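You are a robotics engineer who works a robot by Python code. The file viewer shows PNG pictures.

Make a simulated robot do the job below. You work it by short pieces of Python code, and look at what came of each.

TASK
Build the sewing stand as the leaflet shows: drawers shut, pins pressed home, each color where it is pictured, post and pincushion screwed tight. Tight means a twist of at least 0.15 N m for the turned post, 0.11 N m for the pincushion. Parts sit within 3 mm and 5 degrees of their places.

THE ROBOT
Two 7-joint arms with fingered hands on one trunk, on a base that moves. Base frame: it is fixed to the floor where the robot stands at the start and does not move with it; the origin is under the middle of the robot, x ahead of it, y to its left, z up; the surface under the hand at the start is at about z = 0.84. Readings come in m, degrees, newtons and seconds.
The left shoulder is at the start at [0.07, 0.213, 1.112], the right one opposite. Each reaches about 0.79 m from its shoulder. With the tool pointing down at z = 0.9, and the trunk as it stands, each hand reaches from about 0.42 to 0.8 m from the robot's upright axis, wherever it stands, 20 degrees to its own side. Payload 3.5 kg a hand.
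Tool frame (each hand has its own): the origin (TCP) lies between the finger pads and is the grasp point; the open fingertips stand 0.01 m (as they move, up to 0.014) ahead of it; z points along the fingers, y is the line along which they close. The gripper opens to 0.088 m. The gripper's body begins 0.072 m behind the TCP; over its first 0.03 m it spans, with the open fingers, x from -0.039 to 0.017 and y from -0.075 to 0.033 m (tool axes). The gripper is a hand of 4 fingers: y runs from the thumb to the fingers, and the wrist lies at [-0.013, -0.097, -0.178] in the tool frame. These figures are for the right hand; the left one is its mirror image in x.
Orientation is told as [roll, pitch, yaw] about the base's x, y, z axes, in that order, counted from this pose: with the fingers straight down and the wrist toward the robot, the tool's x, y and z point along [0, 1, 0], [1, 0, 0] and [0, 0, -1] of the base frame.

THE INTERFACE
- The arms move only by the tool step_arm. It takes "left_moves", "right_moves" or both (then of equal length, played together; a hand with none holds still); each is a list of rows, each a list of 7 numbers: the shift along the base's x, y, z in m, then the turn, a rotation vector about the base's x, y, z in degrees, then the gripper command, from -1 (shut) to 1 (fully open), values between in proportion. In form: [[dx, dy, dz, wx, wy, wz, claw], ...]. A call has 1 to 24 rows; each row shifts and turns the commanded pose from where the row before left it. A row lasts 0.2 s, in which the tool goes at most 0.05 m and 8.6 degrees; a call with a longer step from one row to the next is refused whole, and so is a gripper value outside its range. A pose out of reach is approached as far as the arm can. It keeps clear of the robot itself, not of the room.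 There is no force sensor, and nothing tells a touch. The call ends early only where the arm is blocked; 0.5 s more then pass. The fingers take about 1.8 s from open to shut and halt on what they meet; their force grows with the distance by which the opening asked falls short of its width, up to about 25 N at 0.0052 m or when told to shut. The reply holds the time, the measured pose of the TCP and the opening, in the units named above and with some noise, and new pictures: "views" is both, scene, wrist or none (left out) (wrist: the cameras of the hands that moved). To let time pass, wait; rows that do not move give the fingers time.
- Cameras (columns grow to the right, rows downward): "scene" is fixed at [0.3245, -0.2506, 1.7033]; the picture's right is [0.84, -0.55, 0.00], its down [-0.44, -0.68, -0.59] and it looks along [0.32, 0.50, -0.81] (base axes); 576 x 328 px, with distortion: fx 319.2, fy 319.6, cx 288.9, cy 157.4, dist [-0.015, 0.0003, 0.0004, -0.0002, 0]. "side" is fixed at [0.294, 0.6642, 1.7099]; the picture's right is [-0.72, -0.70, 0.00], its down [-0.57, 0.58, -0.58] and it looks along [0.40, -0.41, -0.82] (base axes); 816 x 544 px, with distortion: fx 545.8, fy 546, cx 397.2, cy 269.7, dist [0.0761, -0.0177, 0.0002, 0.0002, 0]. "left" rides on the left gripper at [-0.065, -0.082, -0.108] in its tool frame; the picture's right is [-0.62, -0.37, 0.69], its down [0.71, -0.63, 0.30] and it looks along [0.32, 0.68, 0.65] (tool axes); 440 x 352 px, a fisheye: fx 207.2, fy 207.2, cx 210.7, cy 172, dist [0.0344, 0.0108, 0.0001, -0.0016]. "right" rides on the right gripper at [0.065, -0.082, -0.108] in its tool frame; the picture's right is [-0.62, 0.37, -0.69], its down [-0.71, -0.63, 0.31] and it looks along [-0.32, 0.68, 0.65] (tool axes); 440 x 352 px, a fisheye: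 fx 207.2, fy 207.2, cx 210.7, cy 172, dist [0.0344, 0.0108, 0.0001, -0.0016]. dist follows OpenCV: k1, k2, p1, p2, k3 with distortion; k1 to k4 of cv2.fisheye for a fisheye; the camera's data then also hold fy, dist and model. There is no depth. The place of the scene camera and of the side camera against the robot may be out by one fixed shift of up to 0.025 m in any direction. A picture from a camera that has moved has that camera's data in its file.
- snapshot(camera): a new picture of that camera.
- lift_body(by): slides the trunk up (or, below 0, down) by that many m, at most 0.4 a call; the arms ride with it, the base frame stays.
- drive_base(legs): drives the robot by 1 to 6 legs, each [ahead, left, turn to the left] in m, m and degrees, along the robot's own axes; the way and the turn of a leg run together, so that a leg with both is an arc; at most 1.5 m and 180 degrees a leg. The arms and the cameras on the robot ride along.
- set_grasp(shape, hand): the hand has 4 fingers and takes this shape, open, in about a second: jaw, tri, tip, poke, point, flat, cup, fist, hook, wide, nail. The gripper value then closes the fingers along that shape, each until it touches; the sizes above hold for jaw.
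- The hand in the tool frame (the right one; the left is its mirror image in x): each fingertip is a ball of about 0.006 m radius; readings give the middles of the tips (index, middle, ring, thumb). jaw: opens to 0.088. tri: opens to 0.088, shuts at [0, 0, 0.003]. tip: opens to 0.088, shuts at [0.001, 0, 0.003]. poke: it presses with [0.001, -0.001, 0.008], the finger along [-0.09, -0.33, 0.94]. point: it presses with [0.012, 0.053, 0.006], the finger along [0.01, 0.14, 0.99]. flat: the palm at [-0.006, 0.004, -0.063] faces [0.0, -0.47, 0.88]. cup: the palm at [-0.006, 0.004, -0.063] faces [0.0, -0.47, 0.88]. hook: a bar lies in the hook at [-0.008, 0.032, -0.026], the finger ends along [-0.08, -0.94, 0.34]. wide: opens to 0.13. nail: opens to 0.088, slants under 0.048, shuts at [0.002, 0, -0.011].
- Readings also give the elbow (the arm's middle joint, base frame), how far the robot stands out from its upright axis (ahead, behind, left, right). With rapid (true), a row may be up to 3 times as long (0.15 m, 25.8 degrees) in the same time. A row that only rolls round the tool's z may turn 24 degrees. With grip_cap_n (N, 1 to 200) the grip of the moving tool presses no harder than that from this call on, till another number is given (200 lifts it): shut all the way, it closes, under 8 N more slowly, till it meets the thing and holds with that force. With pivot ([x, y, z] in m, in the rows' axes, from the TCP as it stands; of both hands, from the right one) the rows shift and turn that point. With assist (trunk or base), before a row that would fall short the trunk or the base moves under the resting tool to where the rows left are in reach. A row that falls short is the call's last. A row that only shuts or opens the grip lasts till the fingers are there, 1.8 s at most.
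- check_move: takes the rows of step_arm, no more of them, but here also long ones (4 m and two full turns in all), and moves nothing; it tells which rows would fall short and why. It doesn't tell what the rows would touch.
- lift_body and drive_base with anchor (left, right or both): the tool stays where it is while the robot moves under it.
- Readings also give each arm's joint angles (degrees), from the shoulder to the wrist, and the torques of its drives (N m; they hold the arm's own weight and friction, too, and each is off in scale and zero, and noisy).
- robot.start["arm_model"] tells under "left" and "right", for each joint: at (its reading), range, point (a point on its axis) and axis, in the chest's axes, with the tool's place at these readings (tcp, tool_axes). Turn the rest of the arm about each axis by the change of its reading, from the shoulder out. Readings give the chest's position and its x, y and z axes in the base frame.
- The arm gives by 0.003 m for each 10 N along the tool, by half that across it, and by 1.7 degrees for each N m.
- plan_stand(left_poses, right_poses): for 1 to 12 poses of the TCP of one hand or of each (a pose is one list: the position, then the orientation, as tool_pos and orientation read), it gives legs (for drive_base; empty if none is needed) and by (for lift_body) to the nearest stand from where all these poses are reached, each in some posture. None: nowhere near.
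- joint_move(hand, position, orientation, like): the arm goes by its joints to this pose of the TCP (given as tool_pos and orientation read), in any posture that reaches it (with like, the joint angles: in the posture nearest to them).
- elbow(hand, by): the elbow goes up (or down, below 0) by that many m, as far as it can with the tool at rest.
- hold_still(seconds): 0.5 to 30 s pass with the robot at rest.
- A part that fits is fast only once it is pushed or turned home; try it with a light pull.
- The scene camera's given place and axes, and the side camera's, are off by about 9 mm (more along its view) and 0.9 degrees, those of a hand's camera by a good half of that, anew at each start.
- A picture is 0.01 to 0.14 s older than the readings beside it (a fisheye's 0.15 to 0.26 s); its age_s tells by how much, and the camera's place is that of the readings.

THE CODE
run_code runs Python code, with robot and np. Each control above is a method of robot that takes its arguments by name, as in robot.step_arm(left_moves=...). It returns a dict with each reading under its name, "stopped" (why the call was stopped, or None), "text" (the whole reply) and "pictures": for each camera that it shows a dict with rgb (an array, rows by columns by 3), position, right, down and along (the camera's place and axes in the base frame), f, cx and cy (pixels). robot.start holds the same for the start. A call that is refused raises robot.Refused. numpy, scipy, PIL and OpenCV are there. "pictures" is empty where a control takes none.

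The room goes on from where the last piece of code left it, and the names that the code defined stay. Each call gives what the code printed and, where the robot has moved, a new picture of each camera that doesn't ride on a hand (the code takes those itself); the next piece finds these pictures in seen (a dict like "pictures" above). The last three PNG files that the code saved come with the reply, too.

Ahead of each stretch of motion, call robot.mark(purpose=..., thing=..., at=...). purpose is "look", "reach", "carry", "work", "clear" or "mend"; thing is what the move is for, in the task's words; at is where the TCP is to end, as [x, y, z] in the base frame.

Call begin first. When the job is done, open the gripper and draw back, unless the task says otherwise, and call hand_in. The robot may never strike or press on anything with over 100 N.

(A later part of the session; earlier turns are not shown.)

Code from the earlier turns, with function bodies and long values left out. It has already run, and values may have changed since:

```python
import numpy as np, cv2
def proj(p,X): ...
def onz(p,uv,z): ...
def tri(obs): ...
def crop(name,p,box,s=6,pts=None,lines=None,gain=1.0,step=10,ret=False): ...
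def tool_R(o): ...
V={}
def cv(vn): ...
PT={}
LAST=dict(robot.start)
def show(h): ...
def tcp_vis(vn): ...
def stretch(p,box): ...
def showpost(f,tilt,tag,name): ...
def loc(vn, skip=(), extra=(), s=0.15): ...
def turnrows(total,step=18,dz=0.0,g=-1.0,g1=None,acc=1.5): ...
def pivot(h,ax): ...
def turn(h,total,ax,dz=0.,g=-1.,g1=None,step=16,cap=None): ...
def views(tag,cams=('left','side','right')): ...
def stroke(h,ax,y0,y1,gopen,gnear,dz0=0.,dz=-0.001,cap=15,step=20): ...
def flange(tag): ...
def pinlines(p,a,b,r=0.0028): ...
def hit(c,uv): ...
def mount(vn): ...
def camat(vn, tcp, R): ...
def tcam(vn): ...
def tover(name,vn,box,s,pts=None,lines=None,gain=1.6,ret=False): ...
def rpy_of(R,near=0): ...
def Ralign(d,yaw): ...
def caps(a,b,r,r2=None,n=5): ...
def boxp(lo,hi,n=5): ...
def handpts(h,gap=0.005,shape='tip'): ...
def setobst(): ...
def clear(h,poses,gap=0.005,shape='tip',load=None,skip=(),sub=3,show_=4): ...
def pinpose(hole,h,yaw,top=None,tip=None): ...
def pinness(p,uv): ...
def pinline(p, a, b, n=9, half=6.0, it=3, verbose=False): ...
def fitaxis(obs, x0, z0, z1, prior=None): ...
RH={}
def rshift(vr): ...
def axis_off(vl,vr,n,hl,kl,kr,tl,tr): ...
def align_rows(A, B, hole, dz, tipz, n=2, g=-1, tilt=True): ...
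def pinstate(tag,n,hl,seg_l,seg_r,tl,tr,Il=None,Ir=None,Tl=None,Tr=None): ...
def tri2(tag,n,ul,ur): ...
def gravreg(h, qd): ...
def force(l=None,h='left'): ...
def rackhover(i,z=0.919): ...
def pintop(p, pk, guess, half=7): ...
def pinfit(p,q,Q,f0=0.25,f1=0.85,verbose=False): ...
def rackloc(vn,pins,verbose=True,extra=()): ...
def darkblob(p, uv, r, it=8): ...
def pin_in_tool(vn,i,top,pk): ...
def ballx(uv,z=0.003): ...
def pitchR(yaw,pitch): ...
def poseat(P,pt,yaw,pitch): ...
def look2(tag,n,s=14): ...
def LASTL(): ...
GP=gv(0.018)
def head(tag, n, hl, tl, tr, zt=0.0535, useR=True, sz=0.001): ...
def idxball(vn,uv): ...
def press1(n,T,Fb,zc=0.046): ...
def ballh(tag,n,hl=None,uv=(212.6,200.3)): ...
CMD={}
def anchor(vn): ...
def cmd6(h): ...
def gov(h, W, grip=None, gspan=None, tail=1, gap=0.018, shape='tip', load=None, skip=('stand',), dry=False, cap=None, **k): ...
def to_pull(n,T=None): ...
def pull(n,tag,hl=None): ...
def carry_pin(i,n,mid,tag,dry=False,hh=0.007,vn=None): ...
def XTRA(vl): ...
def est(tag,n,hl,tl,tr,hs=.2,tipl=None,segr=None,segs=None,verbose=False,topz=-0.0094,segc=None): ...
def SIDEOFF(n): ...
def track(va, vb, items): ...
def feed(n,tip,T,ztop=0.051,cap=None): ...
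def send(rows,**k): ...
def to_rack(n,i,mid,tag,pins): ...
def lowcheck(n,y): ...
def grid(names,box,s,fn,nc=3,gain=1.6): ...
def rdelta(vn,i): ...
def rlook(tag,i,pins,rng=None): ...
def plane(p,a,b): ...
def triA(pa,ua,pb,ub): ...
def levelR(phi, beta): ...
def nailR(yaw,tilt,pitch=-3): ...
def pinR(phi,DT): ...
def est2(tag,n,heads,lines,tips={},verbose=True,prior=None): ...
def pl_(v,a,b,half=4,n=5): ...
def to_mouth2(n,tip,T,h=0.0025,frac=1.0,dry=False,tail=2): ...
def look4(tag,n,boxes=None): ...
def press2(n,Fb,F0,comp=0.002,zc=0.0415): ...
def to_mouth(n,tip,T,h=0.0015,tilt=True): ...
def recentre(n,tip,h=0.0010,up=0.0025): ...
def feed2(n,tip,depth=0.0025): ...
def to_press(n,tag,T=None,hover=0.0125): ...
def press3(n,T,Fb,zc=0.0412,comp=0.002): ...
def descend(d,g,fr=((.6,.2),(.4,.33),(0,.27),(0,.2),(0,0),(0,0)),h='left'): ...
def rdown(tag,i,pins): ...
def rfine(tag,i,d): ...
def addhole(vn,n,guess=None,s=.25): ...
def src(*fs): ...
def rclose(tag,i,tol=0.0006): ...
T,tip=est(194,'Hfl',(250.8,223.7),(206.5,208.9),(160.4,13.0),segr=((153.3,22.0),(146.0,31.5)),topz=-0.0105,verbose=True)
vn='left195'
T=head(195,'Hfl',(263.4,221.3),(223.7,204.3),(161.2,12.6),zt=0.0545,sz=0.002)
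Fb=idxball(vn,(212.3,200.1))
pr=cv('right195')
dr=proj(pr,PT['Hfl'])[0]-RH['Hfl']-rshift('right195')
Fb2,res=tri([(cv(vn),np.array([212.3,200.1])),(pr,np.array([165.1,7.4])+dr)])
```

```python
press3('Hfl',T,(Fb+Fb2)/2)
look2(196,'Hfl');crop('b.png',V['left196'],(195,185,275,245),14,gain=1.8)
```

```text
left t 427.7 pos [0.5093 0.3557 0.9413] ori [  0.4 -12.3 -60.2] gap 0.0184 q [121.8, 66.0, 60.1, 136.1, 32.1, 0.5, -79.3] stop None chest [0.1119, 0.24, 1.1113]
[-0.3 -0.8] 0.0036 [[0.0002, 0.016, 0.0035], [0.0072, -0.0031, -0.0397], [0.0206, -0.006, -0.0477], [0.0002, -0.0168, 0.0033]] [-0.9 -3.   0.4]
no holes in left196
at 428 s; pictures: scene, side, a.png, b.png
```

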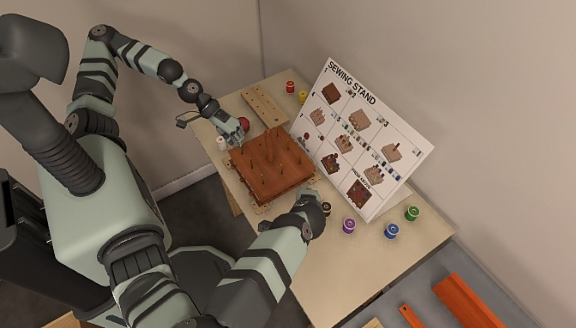

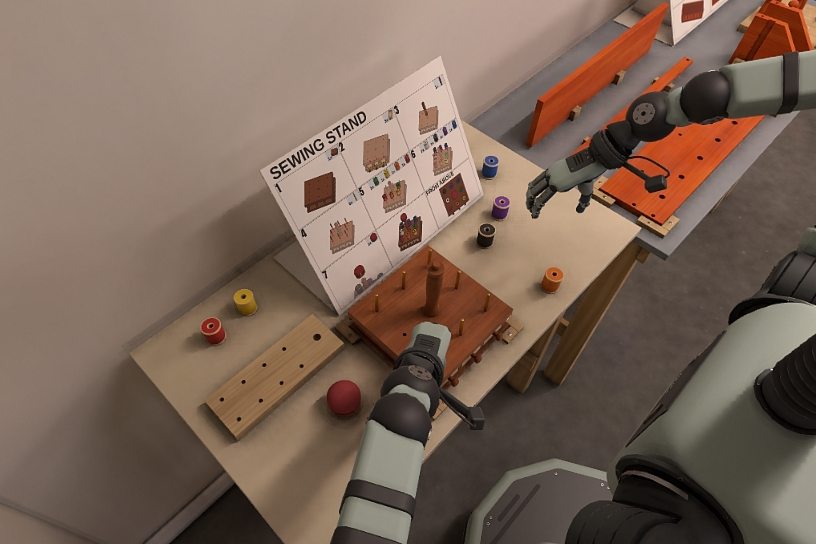

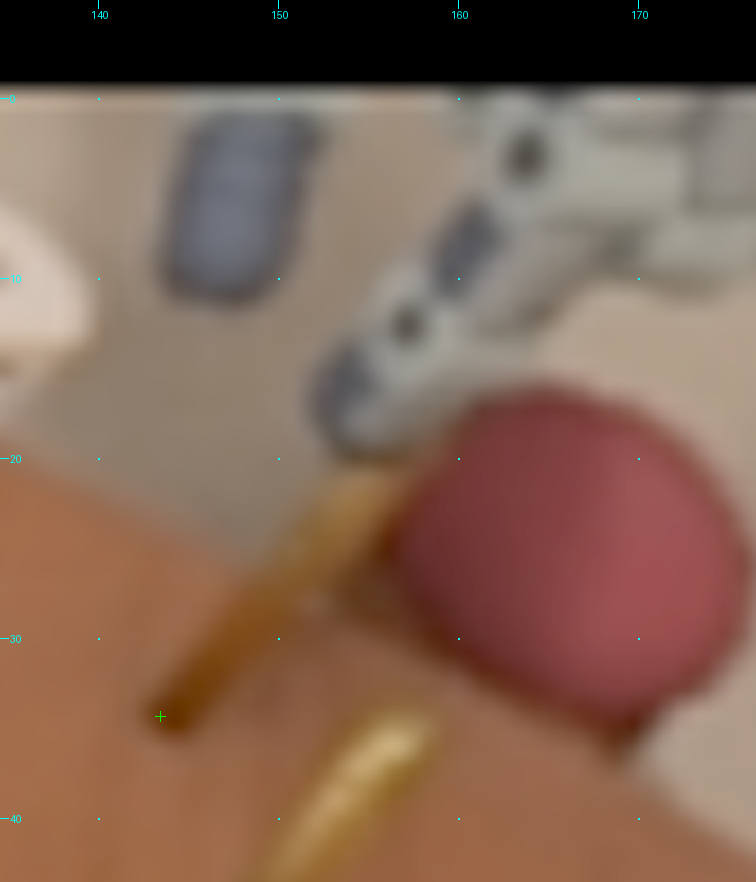

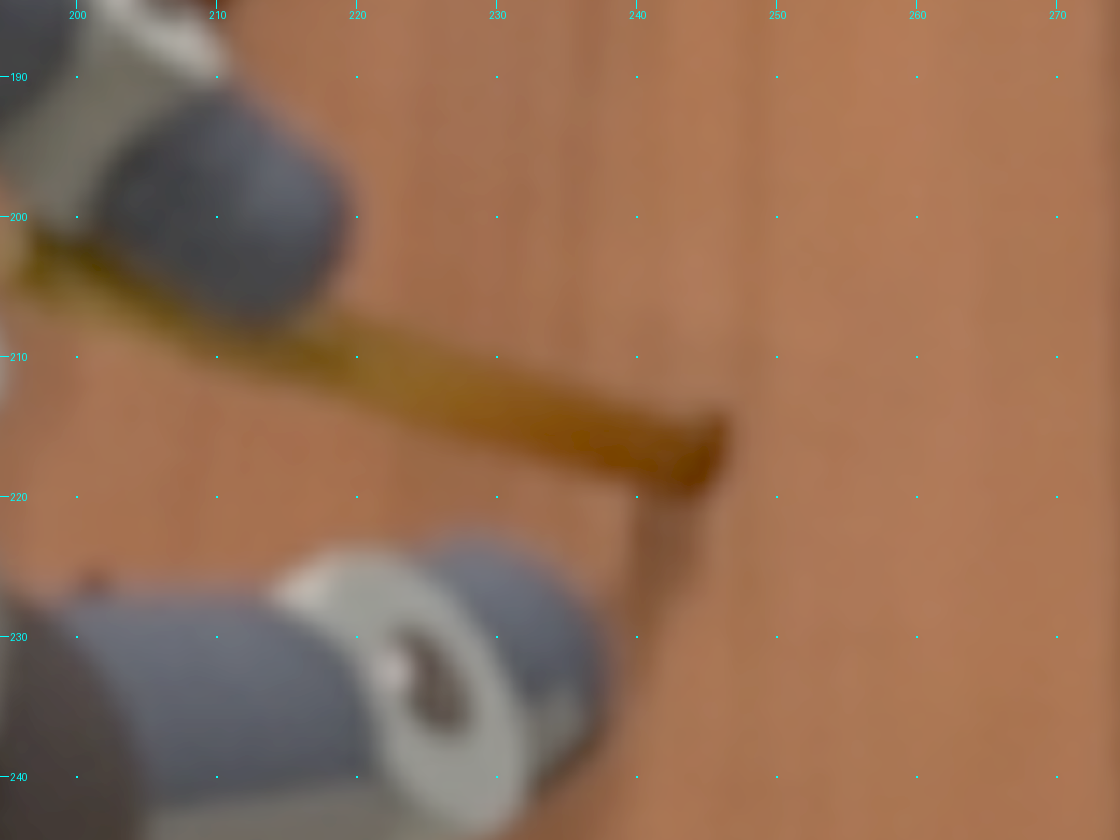

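```python
Fb=ballh(196,'Hfl',(244.5,217.0),(212.3,200.1))
pl=cv('left196');print('head at 52 mm',((onz(pl,np.array([197.5,203.5]),PT['Hfl'][2]+0.052)-PT['Hfl'])*1000).round(1),cmd6('left').round(4),tcp_vis('left196').round(4))
tx=CMD['left'][1][:2,0]
robot.mark(purpose='mend',thing='pin (finger slid off its head)',at=[0.511,0.356,0.965])
f=lambda v:[float(x) for x in v]
send({'left':[f([*(-tx*0.002),0.004,0,0,0,GP]),[0,0,0.009,0,0,0,GP],[0,0,0.007,0,0,0,GP],f([*(tx*0.004),0.003,0,0,0,GP]),[0,0,0,0,0,0,GP],[0,0,0,0,0,0,GP]]});show('left');print(force()[0])
look2(197,'Hfl');crop('b.png',V['left197'],(195,185,275,245),14,gain=1.8)
```

```text
loc left196 1 holes [ 0.7 -3.   0.3] [ 0.04  0.01 -0.01] max res px 0.07
fingertip [-2.9 -0.  42.8]
head at 52 mm [ 3.   5.2 52. ] [  0.5102   0.3556   0.942    0.4    -12.2    -60.    ] [0.5082 0.3538 0.9434]
left t 429.0 pos [0.5126 0.3574 0.9642] ori [  0.5 -12.3 -59.9] gap 0.0178 q [124.0, 66.6, 63.7, 135.8, 35.7, -2.8, -76.1] stop None chest [0.1124, 0.2408, 1.1113]
[ 1.4 -1.4 -1.7]
no holes in left197
at 429 s; pictures: scene, side, a.png, b.png
```

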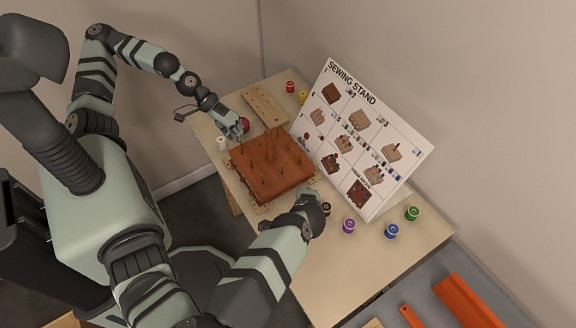

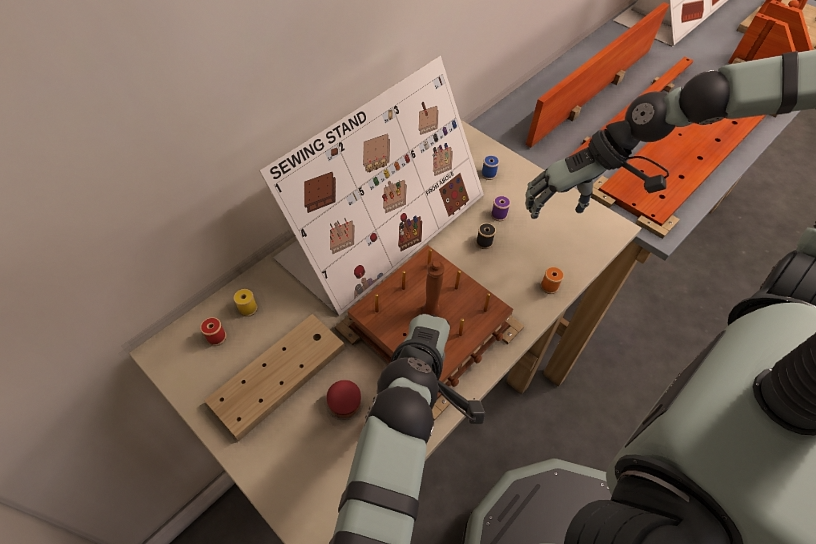

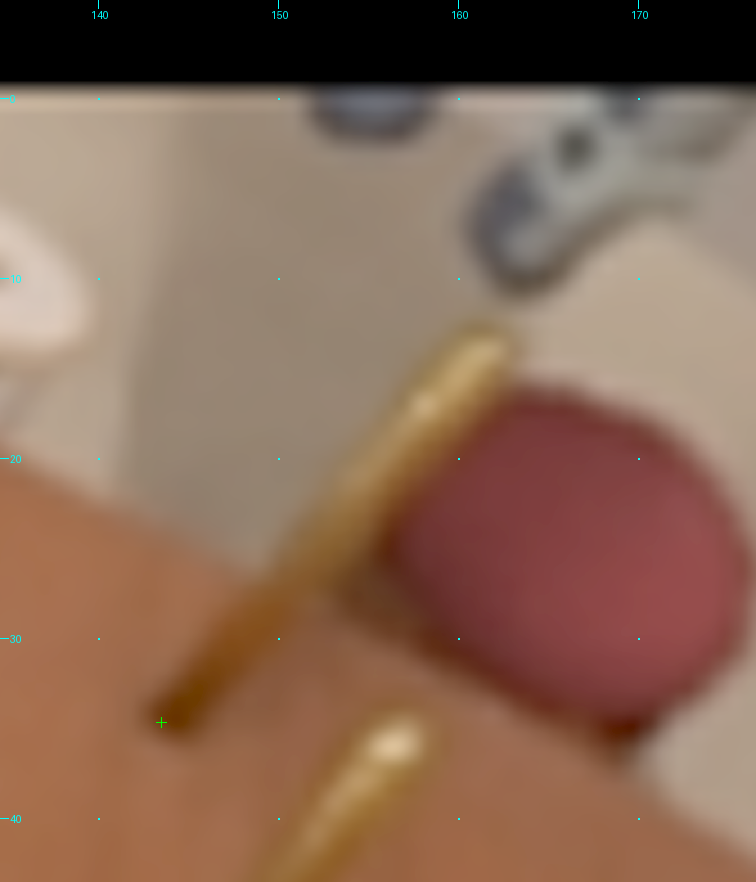

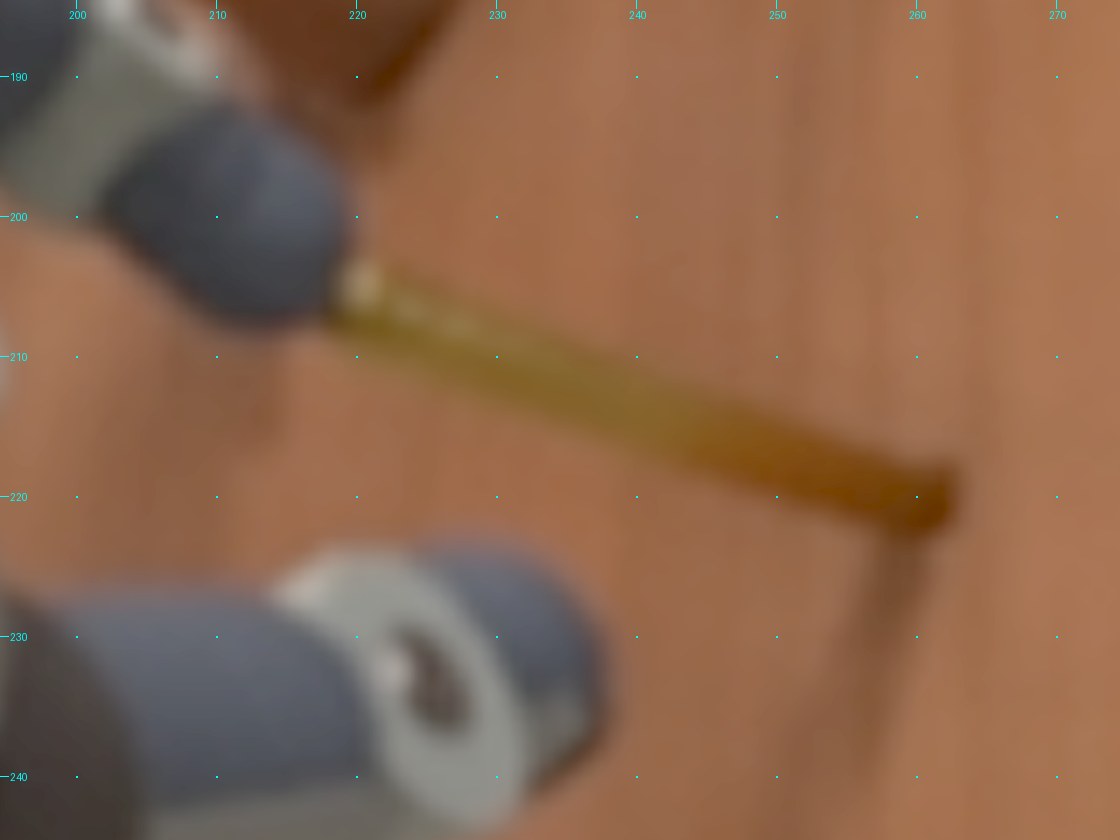

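```python
def hb(tag,n,hl,tl,tr,fl,fr,zt=0.052):
    vn='left%d'%tag;T=head(tag,n,hl,tl,tr,zt=zt,sz=0.003)
    pr=cv('right%d'%tag);dr=proj(pr,PT[n])[0]-RH[n]-rshift('right%d'%tag)
    F1=idxball(vn,fl);F2,res=tri([(cv(vn),np.array(fl,float)),(pr,np.array(fr,float)+dr)])
    print('finger',((F1-PT[n])*1000).round(1),((F2-PT[n])*1000).round(1),res,'head-finger',((T-F2)*1000).round(1));anchor(vn)
    return T,F2
T,Fb=hb(197,'Hfl',(260.9,220.1),(220.5,205.9),(161.4,14.3),(212.3,200.4),(163.7,7.6))
```

```text
loc left197 1 holes [ 0.4 -2.1  0.2] [ 0.04  0.01 -0.01] max res px 0.07
head [ 3.8  2.3 51.6] res [ 0.2 -0.   0.3 -0.1 -0.1] in tool [ 3.4 16.1 17.5]
finger [-0.3  3.7 65.3] [-0.3  3.1 64.1] [array([ 0.3, -0. ]), array([ 0.1, -0. ])] head-finger [  4.1  -0.8 -12.5]
at 429 s; pictures: none, as the robot has not moved
```

```python
robot.mark(purpose='work',thing='pin (press home)',at=[0.513,0.356,0.955])
send({'left':[[0.0043,-0.0006,0,0,0,0,GP],[0,0,-0.0058,0,0,0,GP],[0,0,0,0,0,0,GP],[0,0,0,0,0,0,GP]]},grip_cap_n=25);show('left');print(force()[0],LAST['left_fingertips'])
look2(198,'Hfl');crop('b.png',V['left198'],(195,185,275,245),14,gain=1.8)
```

```text
left t 429.9 pos [0.5163 0.3562 0.959 ] ori [  0.4 -12.2 -60.1] gap 0.0181 q [122.9, 65.8, 63.1, 134.7, 34.5, -2.3, -77.3] stop None chest [0.1122, 0.2407, 1.1114]
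[ 0.6 -1.2  0.5] [[-0.0006, 0.0153, 0.003], [0.0072, -0.0031, -0.0397], [0.0206, -0.006, -0.0477], [0.0002, -0.0168, 0.0033]]
no holes in left198
at 430 s; pictures: scene, side, a.png, b.png
```

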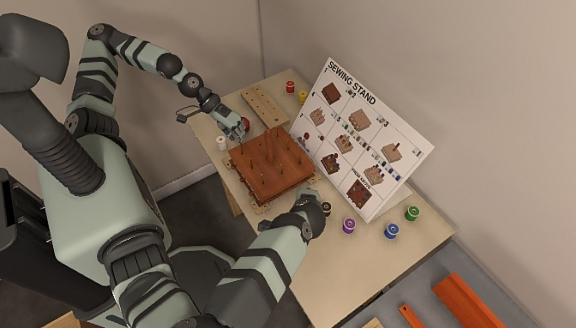

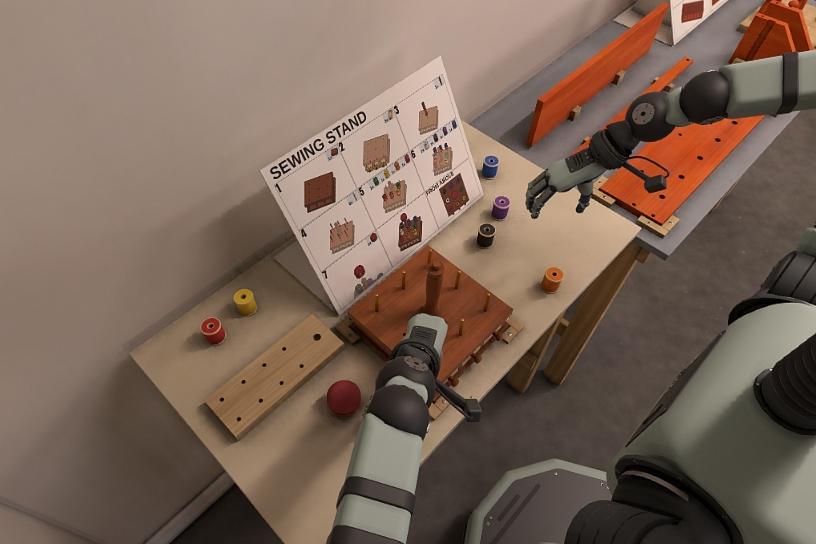

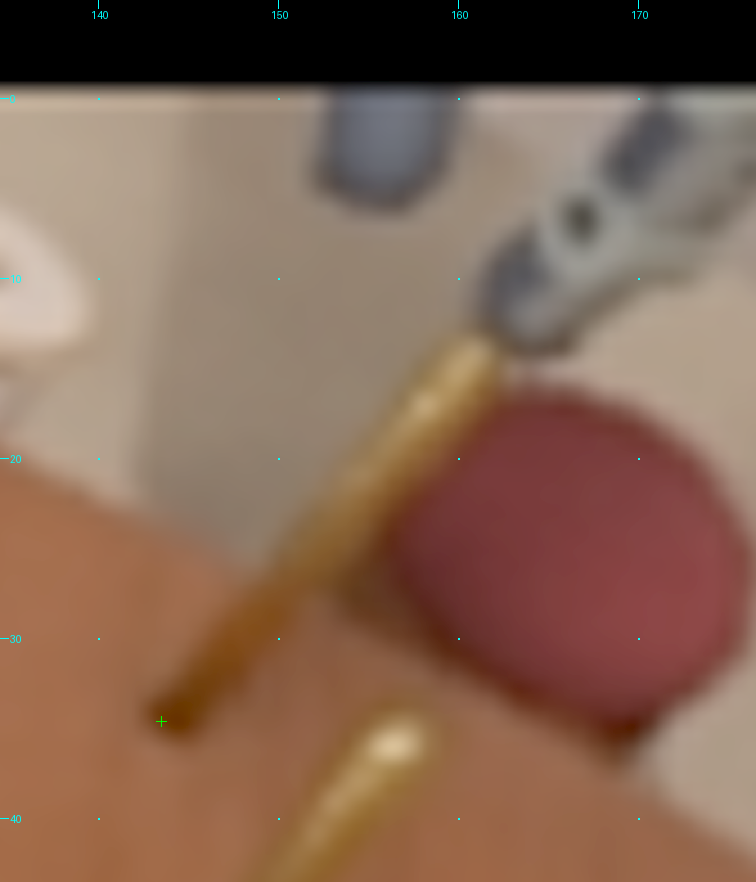

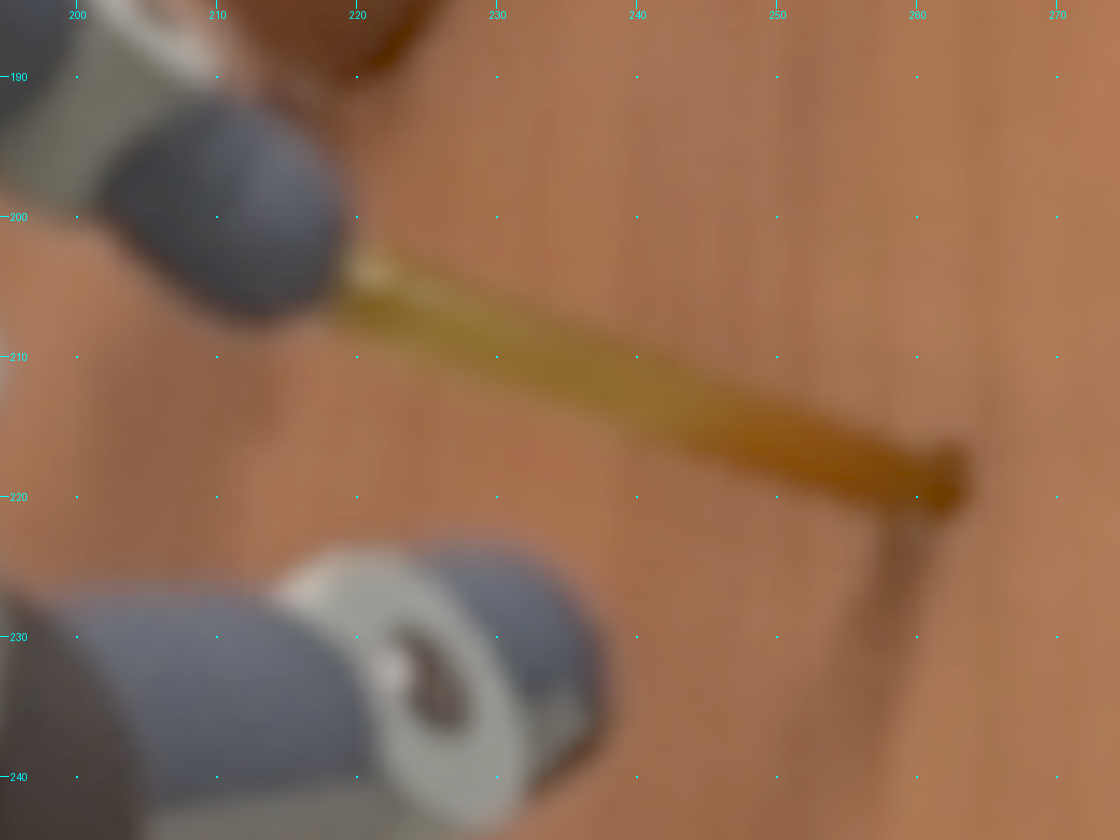

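```python
T,Fb=hb(198,'Hfl',(261.6,218.9),(220.6,204.9),(161.0,14.6),(212.4,200.3),(164.2,11.3))
```

```text
loc left198 1 holes [-0.1 -3.3  0.4] [ 0.05 -0.01 -0.01] max res px 0.08
head [ 3.5  2.8 50.2] res [-0.1 -0.  -0.2 -0.  -0.6] in tool [ 0.4 12.5 11. ]
finger [ 4.5  1.4 58.4] [ 4.   1.9 58.9] [array([-0.1,  0. ]), array([-0.,  0.])] head-finger [-0.5  0.9 -8.7]
at 430 s; pictures: none, as the robot has not moved
```

```python
send({'left':[[-0.0004,0.0003,-0.0025,0,0,0,GP],[-0.001,0,-0.0027,0,0,0,GP],[0,0,0,0,0,0,GP],[0,0,0,0,0,0,GP]]},grip_cap_n=25);show('left');print(force()[0],LAST['left_fingertips'])
look2(199,'Hfl');crop('b.png',V['left199'],(195,185,275,245),14,gain=1.8)
```

```text
left t 431.1 pos [0.5175 0.3561 0.9578] ori [  0.6 -12.6 -60. ] gap 0.0147 q [122.6, 66.1, 62.9, 135.1, 34.0, -1.7, -77.7] stop None chest [0.1131, 0.2419, 1.111]
[ 1.6 -1.7  6.6] [[-0.0006, 0.0156, 0.004], [0.0072, -0.0031, -0.0397], [0.0206, -0.006, -0.0477], [0.0002, -0.0168, 0.0033]]
no holes in left199
at 431 s; pictures: scene, side, a.png, b.png
```

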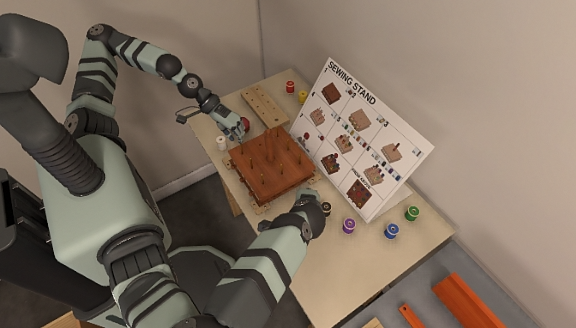

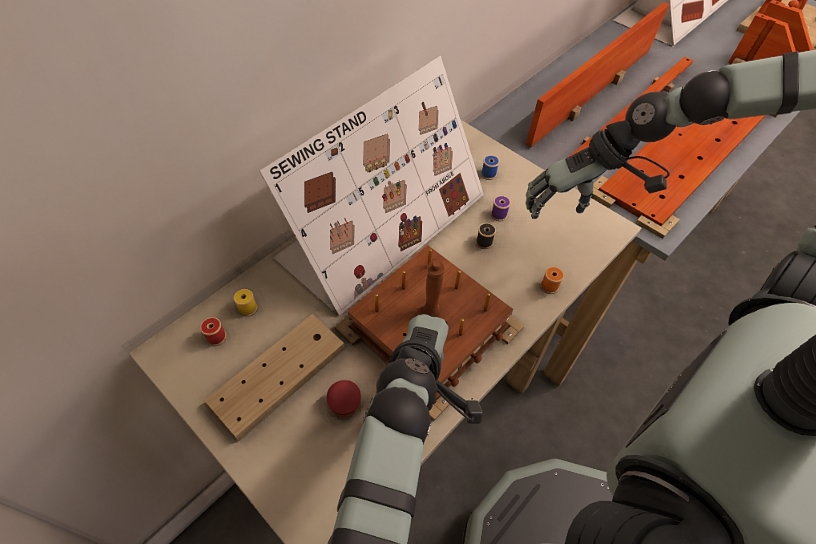

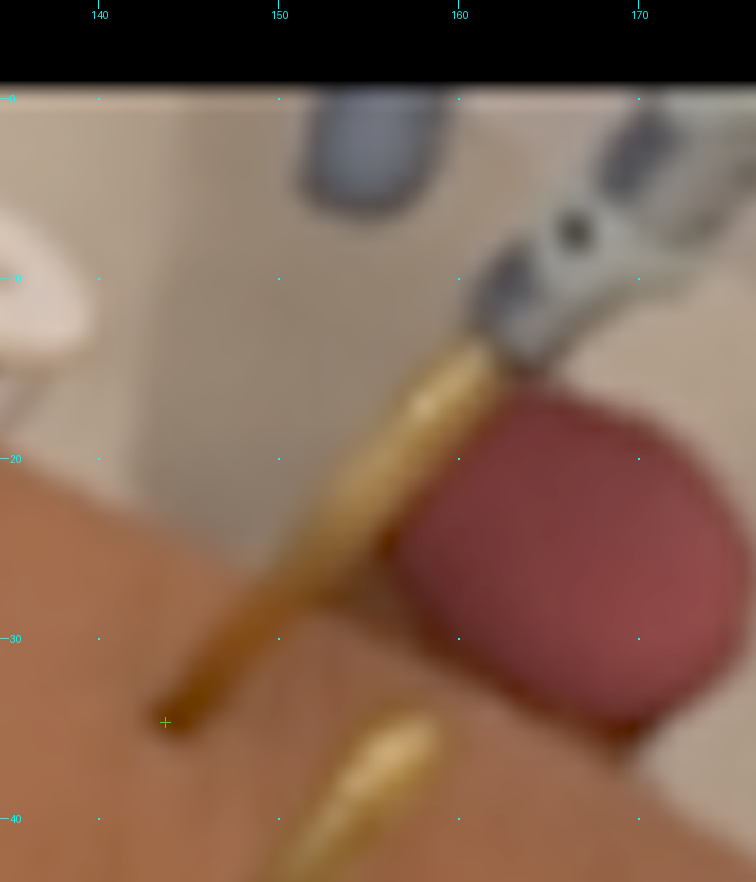

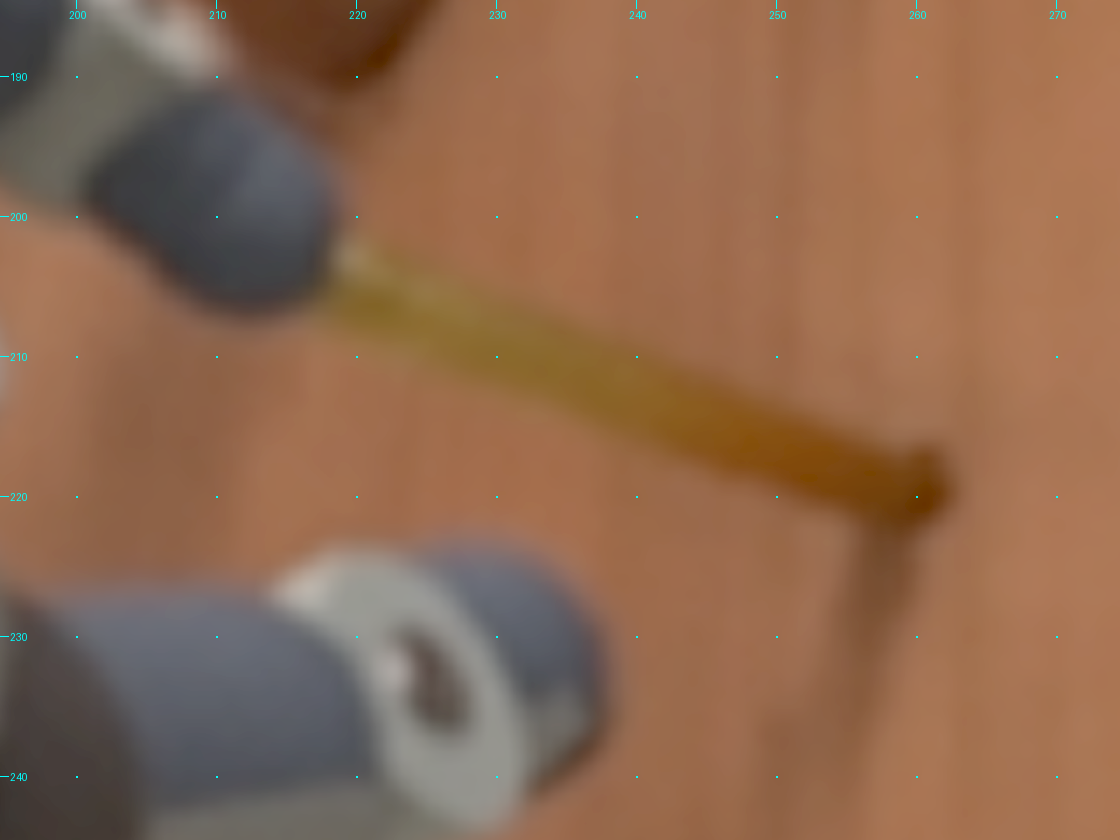

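```python
send({'left':[[-0.0015,-0.0003,-0.0003,0,0,0,GP],[-0.0015,-0.0004,-0.001,0,0,0,GP],[-0.0006,-0.0002,-0.0027,0,0,0,GP],[0,0,0,0,0,0,GP],[0,0,0,0,0,0,GP]]},grip_cap_n=25);show('left');print(force()[0],LAST['left_fingertips'])
look2(200,'Hfl');crop('b.png',V['left200'],(195,185,275,245),14,gain=1.8)
```

```text
left t 432.2 pos [0.513  0.3559 0.9533] ori [  0.6 -12.8 -59.9] gap 0.0188 q [122.2, 66.5, 62.5, 135.9, 33.7, -0.8, -78.0] stop None chest [0.1132, 0.2418, 1.1109]
[ 0.4 -0.2  9.1] [[0.0, 0.0146, 0.0031], [0.0072, -0.0031, -0.0397], [0.0206, -0.006, -0.0477], [0.0002, -0.0168, 0.0033]]
no holes in left200
at 432 s; pictures: scene, side, a.png, b.png
```

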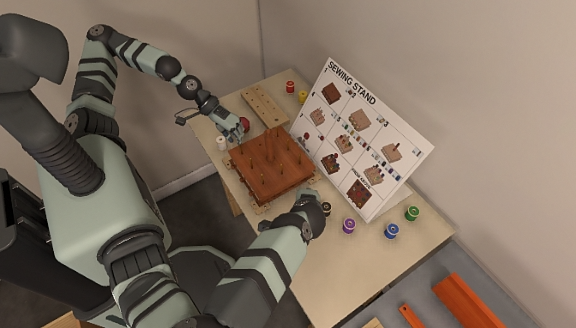

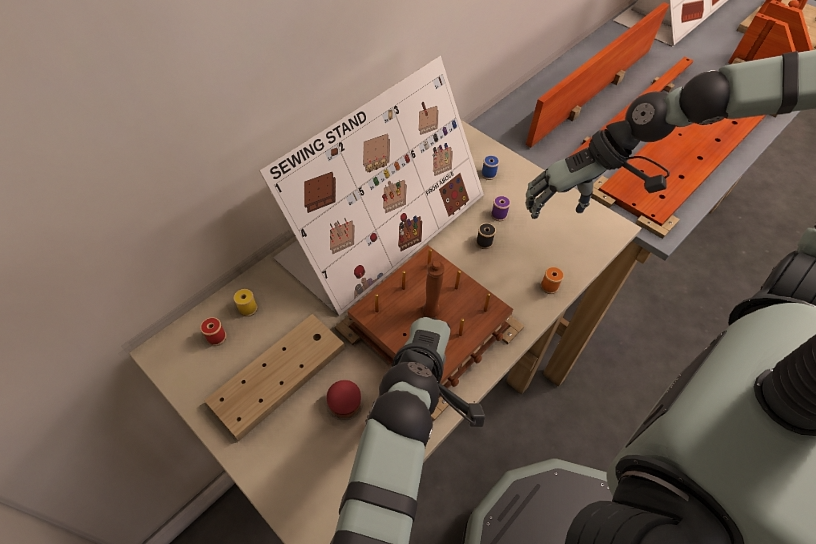

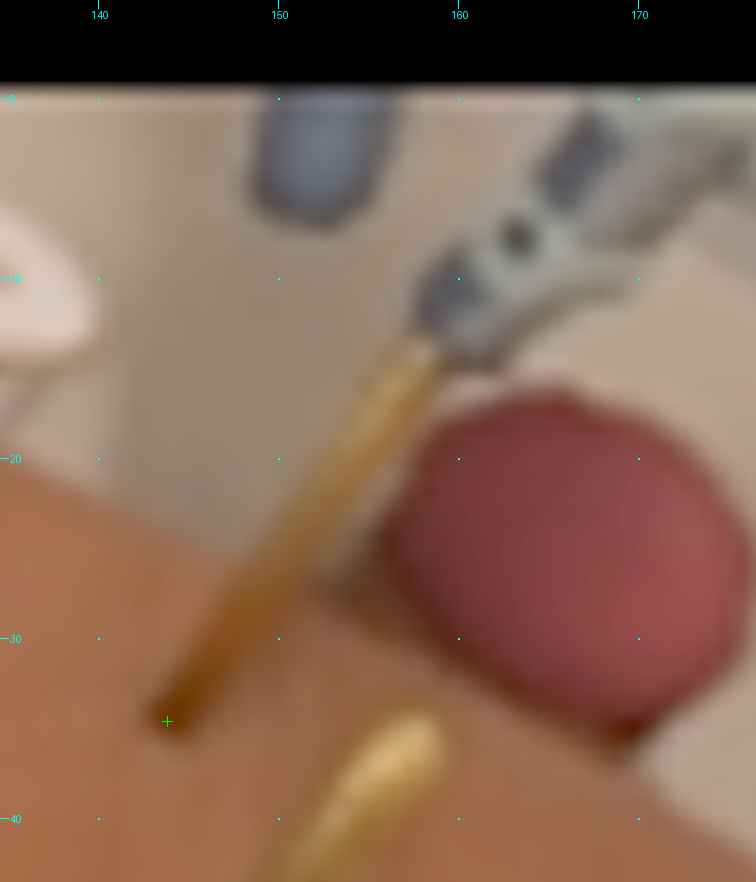

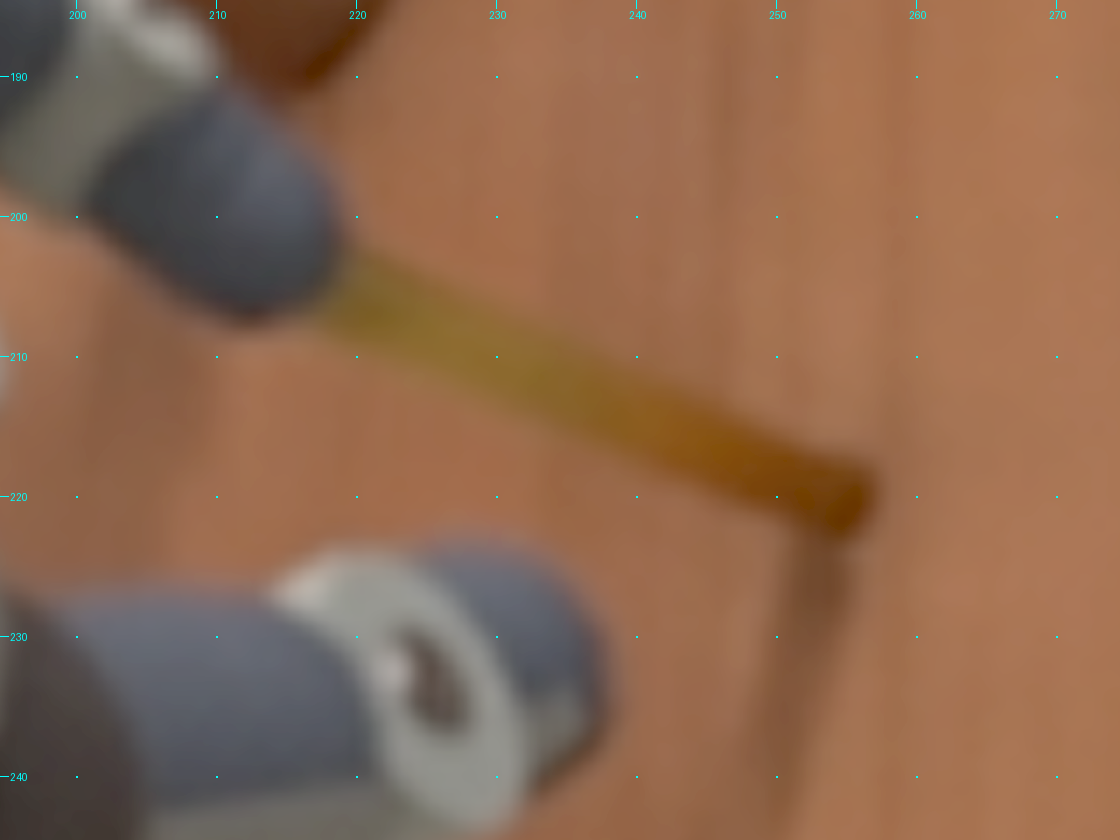

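```python
c0=CMD['left'];T,Fb=hb(200,'Hfl',(254.7,220.3),(219.0,204.8),(157.9,15.2),(212.0,200.2),(160.7,12.0),zt=0.047);print(cmd6('left').round(4));CMD['left']=c0;print(cmd6('left').round(4))
```

```text
loc left200 1 holes [ 1.1 -2.8  0.2] [ 0.04  0.02 -0.01] max res px 0.07
head [-0.7  1.4 46.8] res [ 0.1 -0.   0.3 -0.1 -0.1] in tool [ 0.9 13.1 10.7]
finger [-0.   0.2 54.7] [-0.8  0.5 54.8] [array([-0.1,  0. ]), array([-0.1,  0. ])] head-finger [ 0.1  1.  -8. ]
[  0.5106   0.354    0.9551   0.6    -12.8    -59.9   ]
[  0.5106   0.3545   0.9499   0.4    -12.2    -60.1   ]
at 432 s; pictures: none, as the robot has not moved
```

```python
send({'left':[[0.0001,0.0003,-0.003,0,0,0,GP],[0.0001,0.0003,-0.0035,0,0,0,GP],[0,0,0,0,0,0,GP],[0,0,0,0,0,0,GP]]},grip_cap_n=25);show('left');print(force()[0],LAST['left_fingertips'])
look2(201,'Hfl');crop('b.png',V['left201'],(195,185,275,245),14,gain=1.8)
```

```text
left t 433.2 pos [0.5126 0.3549 0.9528] ori [  0.8 -13.2 -60. ] gap 0.0172 q [121.6, 66.7, 62.2, 135.8, 32.7, -0.3, -78.8] stop None chest [0.1116, 0.2413, 1.1121]
[ 0.4 -1.  17.3] [[-0.0002, 0.0164, 0.0035], [0.0072, -0.0031, -0.0397], [0.0206, -0.006, -0.0477], [0.0002, -0.0168, 0.0033]]
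no holes in left201
at 433 s; pictures: scene, side, a.png, b.png
```

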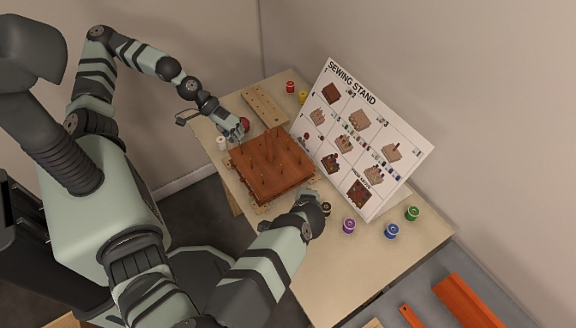

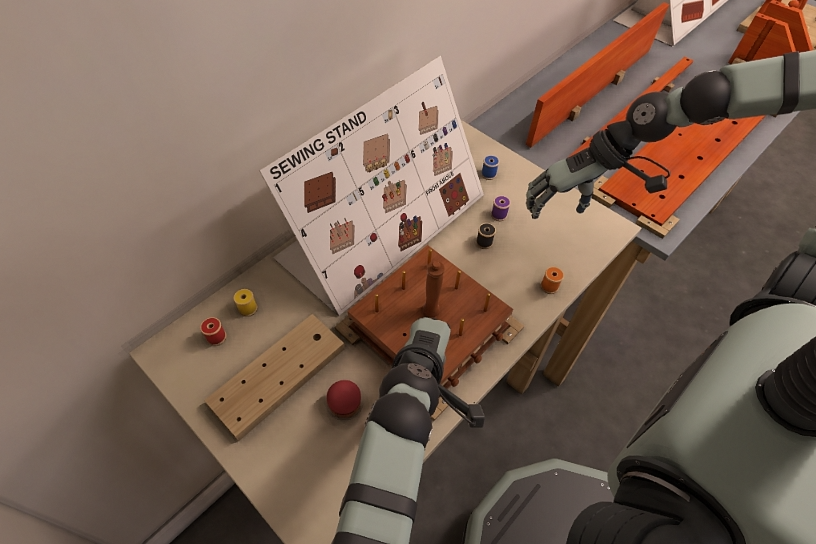

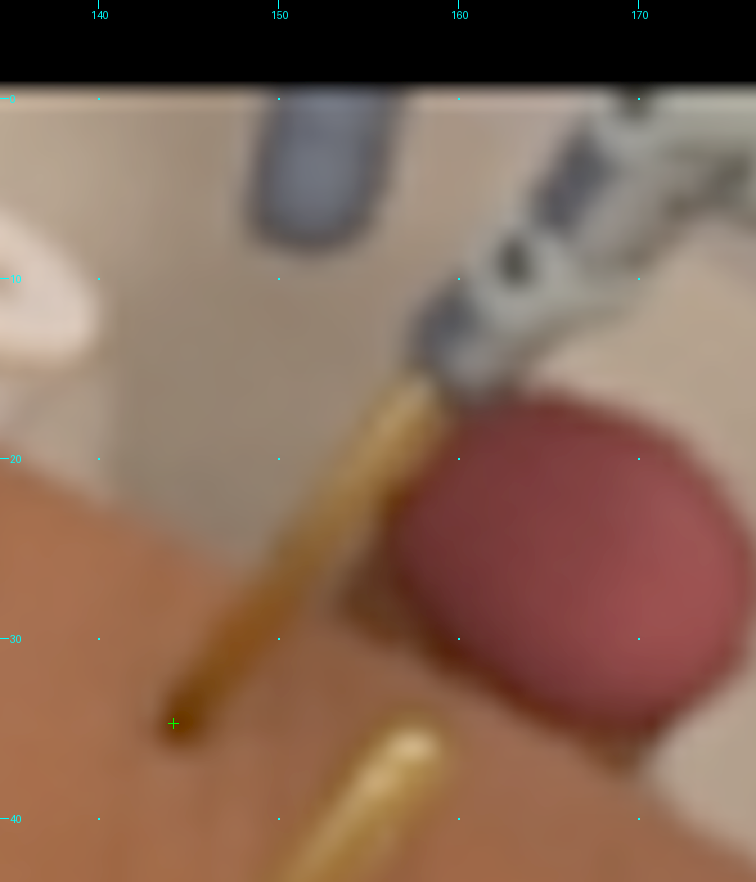

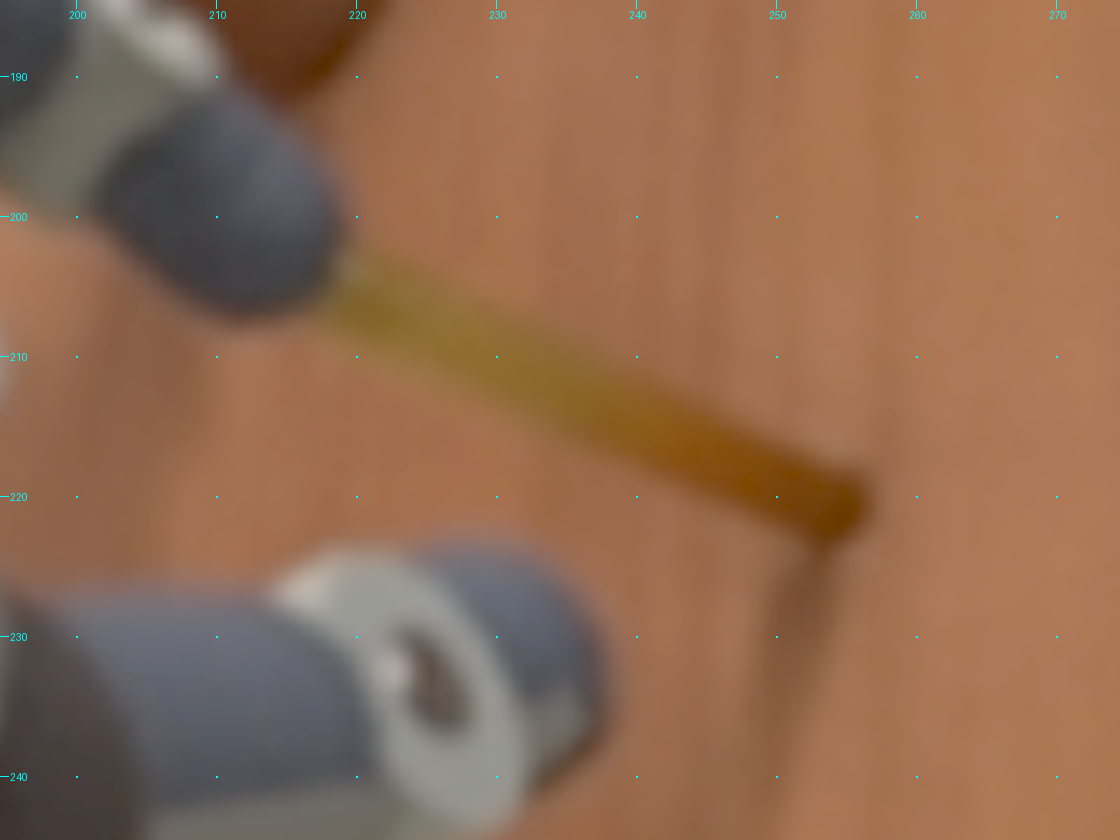

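```python
send({'left':[[0,0.0002,-0.0028,0,0,0,GP],[0,0,0,0,0,0,GP],[0,0,0,0,0,0,GP]]},grip_cap_n=25);show('left');F=force()[0];print(F,LAST['left_fingertips'])
views(202,('left','right'));crop('a.png',V['left202'],(195,185,275,245),10,gain=1.8)
if F[2]>18:
    to_pull('Hfl',PT['Hfl']+[0,0.0005,0.047]);views(203,('left','right'));crop('b.png',V['left203'],(195,185,275,245),12,gain=1.8)
```

```text
left t 434.0 pos [0.513  0.3554 0.9524] ori [  0.9 -13.7 -60.1] gap 0.0181 q [121.4, 67.0, 62.0, 135.8, 32.4, -0.2, -79.3] stop None chest [0.1115, 0.2412, 1.1121]
[ 1.2 -1.3 20.9] [[-0.0007, 0.0158, 0.0028], [0.0072, -0.0031, -0.0397], [0.0206, -0.006, -0.0477], [0.0002, -0.0168, 0.0033]]
clear [('Pfm', 32, 7.0, [0.0, 0.031, -0.016]), ('post', 40, 5.0, [0.0, 0.035, -0.033]), ('stud', 48, 5.0, [0.0, 0.035, -0.033]), ('Swhite', 72, 0.0, [0.0, -0.027, -0.014])]
left t 435.7 pos [0.5202 0.3424 0.9409] ori [ -0.2  -4.3 -59.9] gap 0.0169 q [123.1, 55.1, 62.2, 131.4, 37.9, -1.7, -70.9] stop None chest [0.1134, 0.2412, 1.111]
at 436 s; pictures: scene, side, a.png, b.png
```

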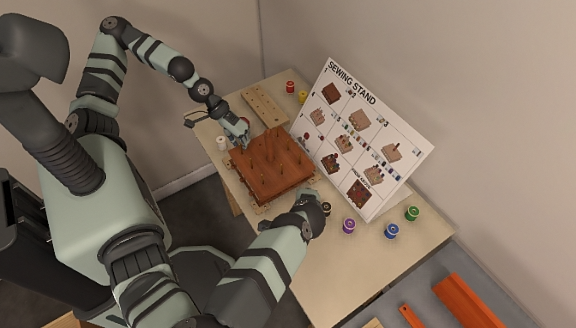

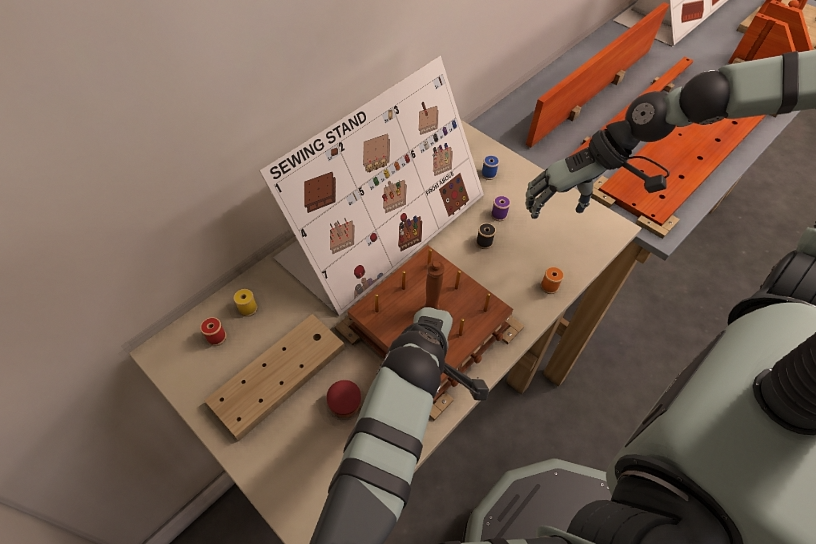

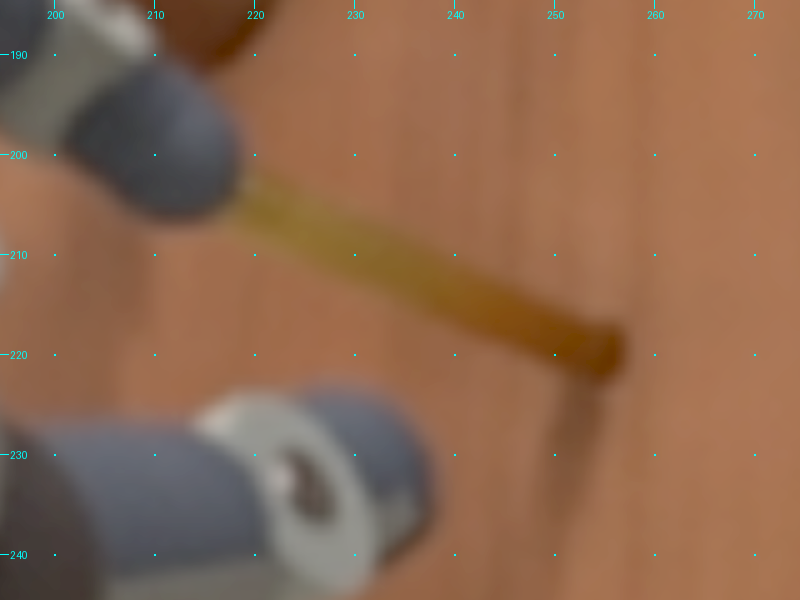

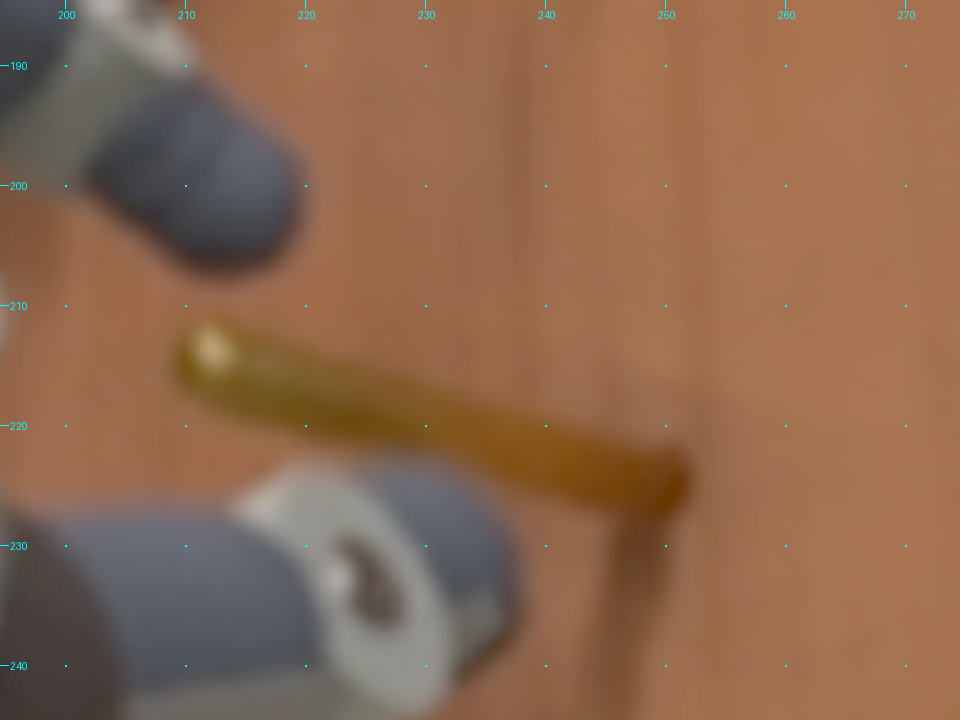

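```python
T=head(203,'Hfl',(249.9,224.8),(212.7,214.7),None,zt=0.0465,sz=0.0003)
vn='left203';G=PT['Hfl']+(T-PT['Hfl'])*0.78;a=tool_R(V[vn]['ori']).T@(G-tcp_vis(vn));print((a*1000).round(1))
if abs(a[0]-0.0007)<0.0016: pull('Hfl',204)
```

```text
loc left203 1 holes [-0.7 -3.2  0.6] [ 0.04 -0.02 -0.  ] max res px 0.07
head [-0.2  1.3 46.5] res [ 0.  0. -0.] in tool [ 1.2 -0.7 -5.1]
[ 1.1 -1.2  5.1]
left t 437.0 pos [0.5201 0.3423 0.9412] ori [ -0.1  -4.4 -59.9] gap 0.0 q [123.1, 55.2, 62.2, 131.4, 37.9, -1.7, -70.9] stop None chest [0.1133, 0.241, 1.111]
   tips [[-0.0004, 0.0069, 0.0038], [0.007, -0.0031, -0.0433], [0.0215, -0.0055, -0.0493], [0.0, -0.0069, 0.003]]
pull [ 0.9 -0.5 -4.1] [[-0.0012, 0.006, 0.0041], [0.0069, -0.0037, -0.0438], [0.0212, -0.0051, -0.0509], [0.0, -0.0069, 0.003]]
at 438 s; pictures: scene, side, b.png, a.png
```

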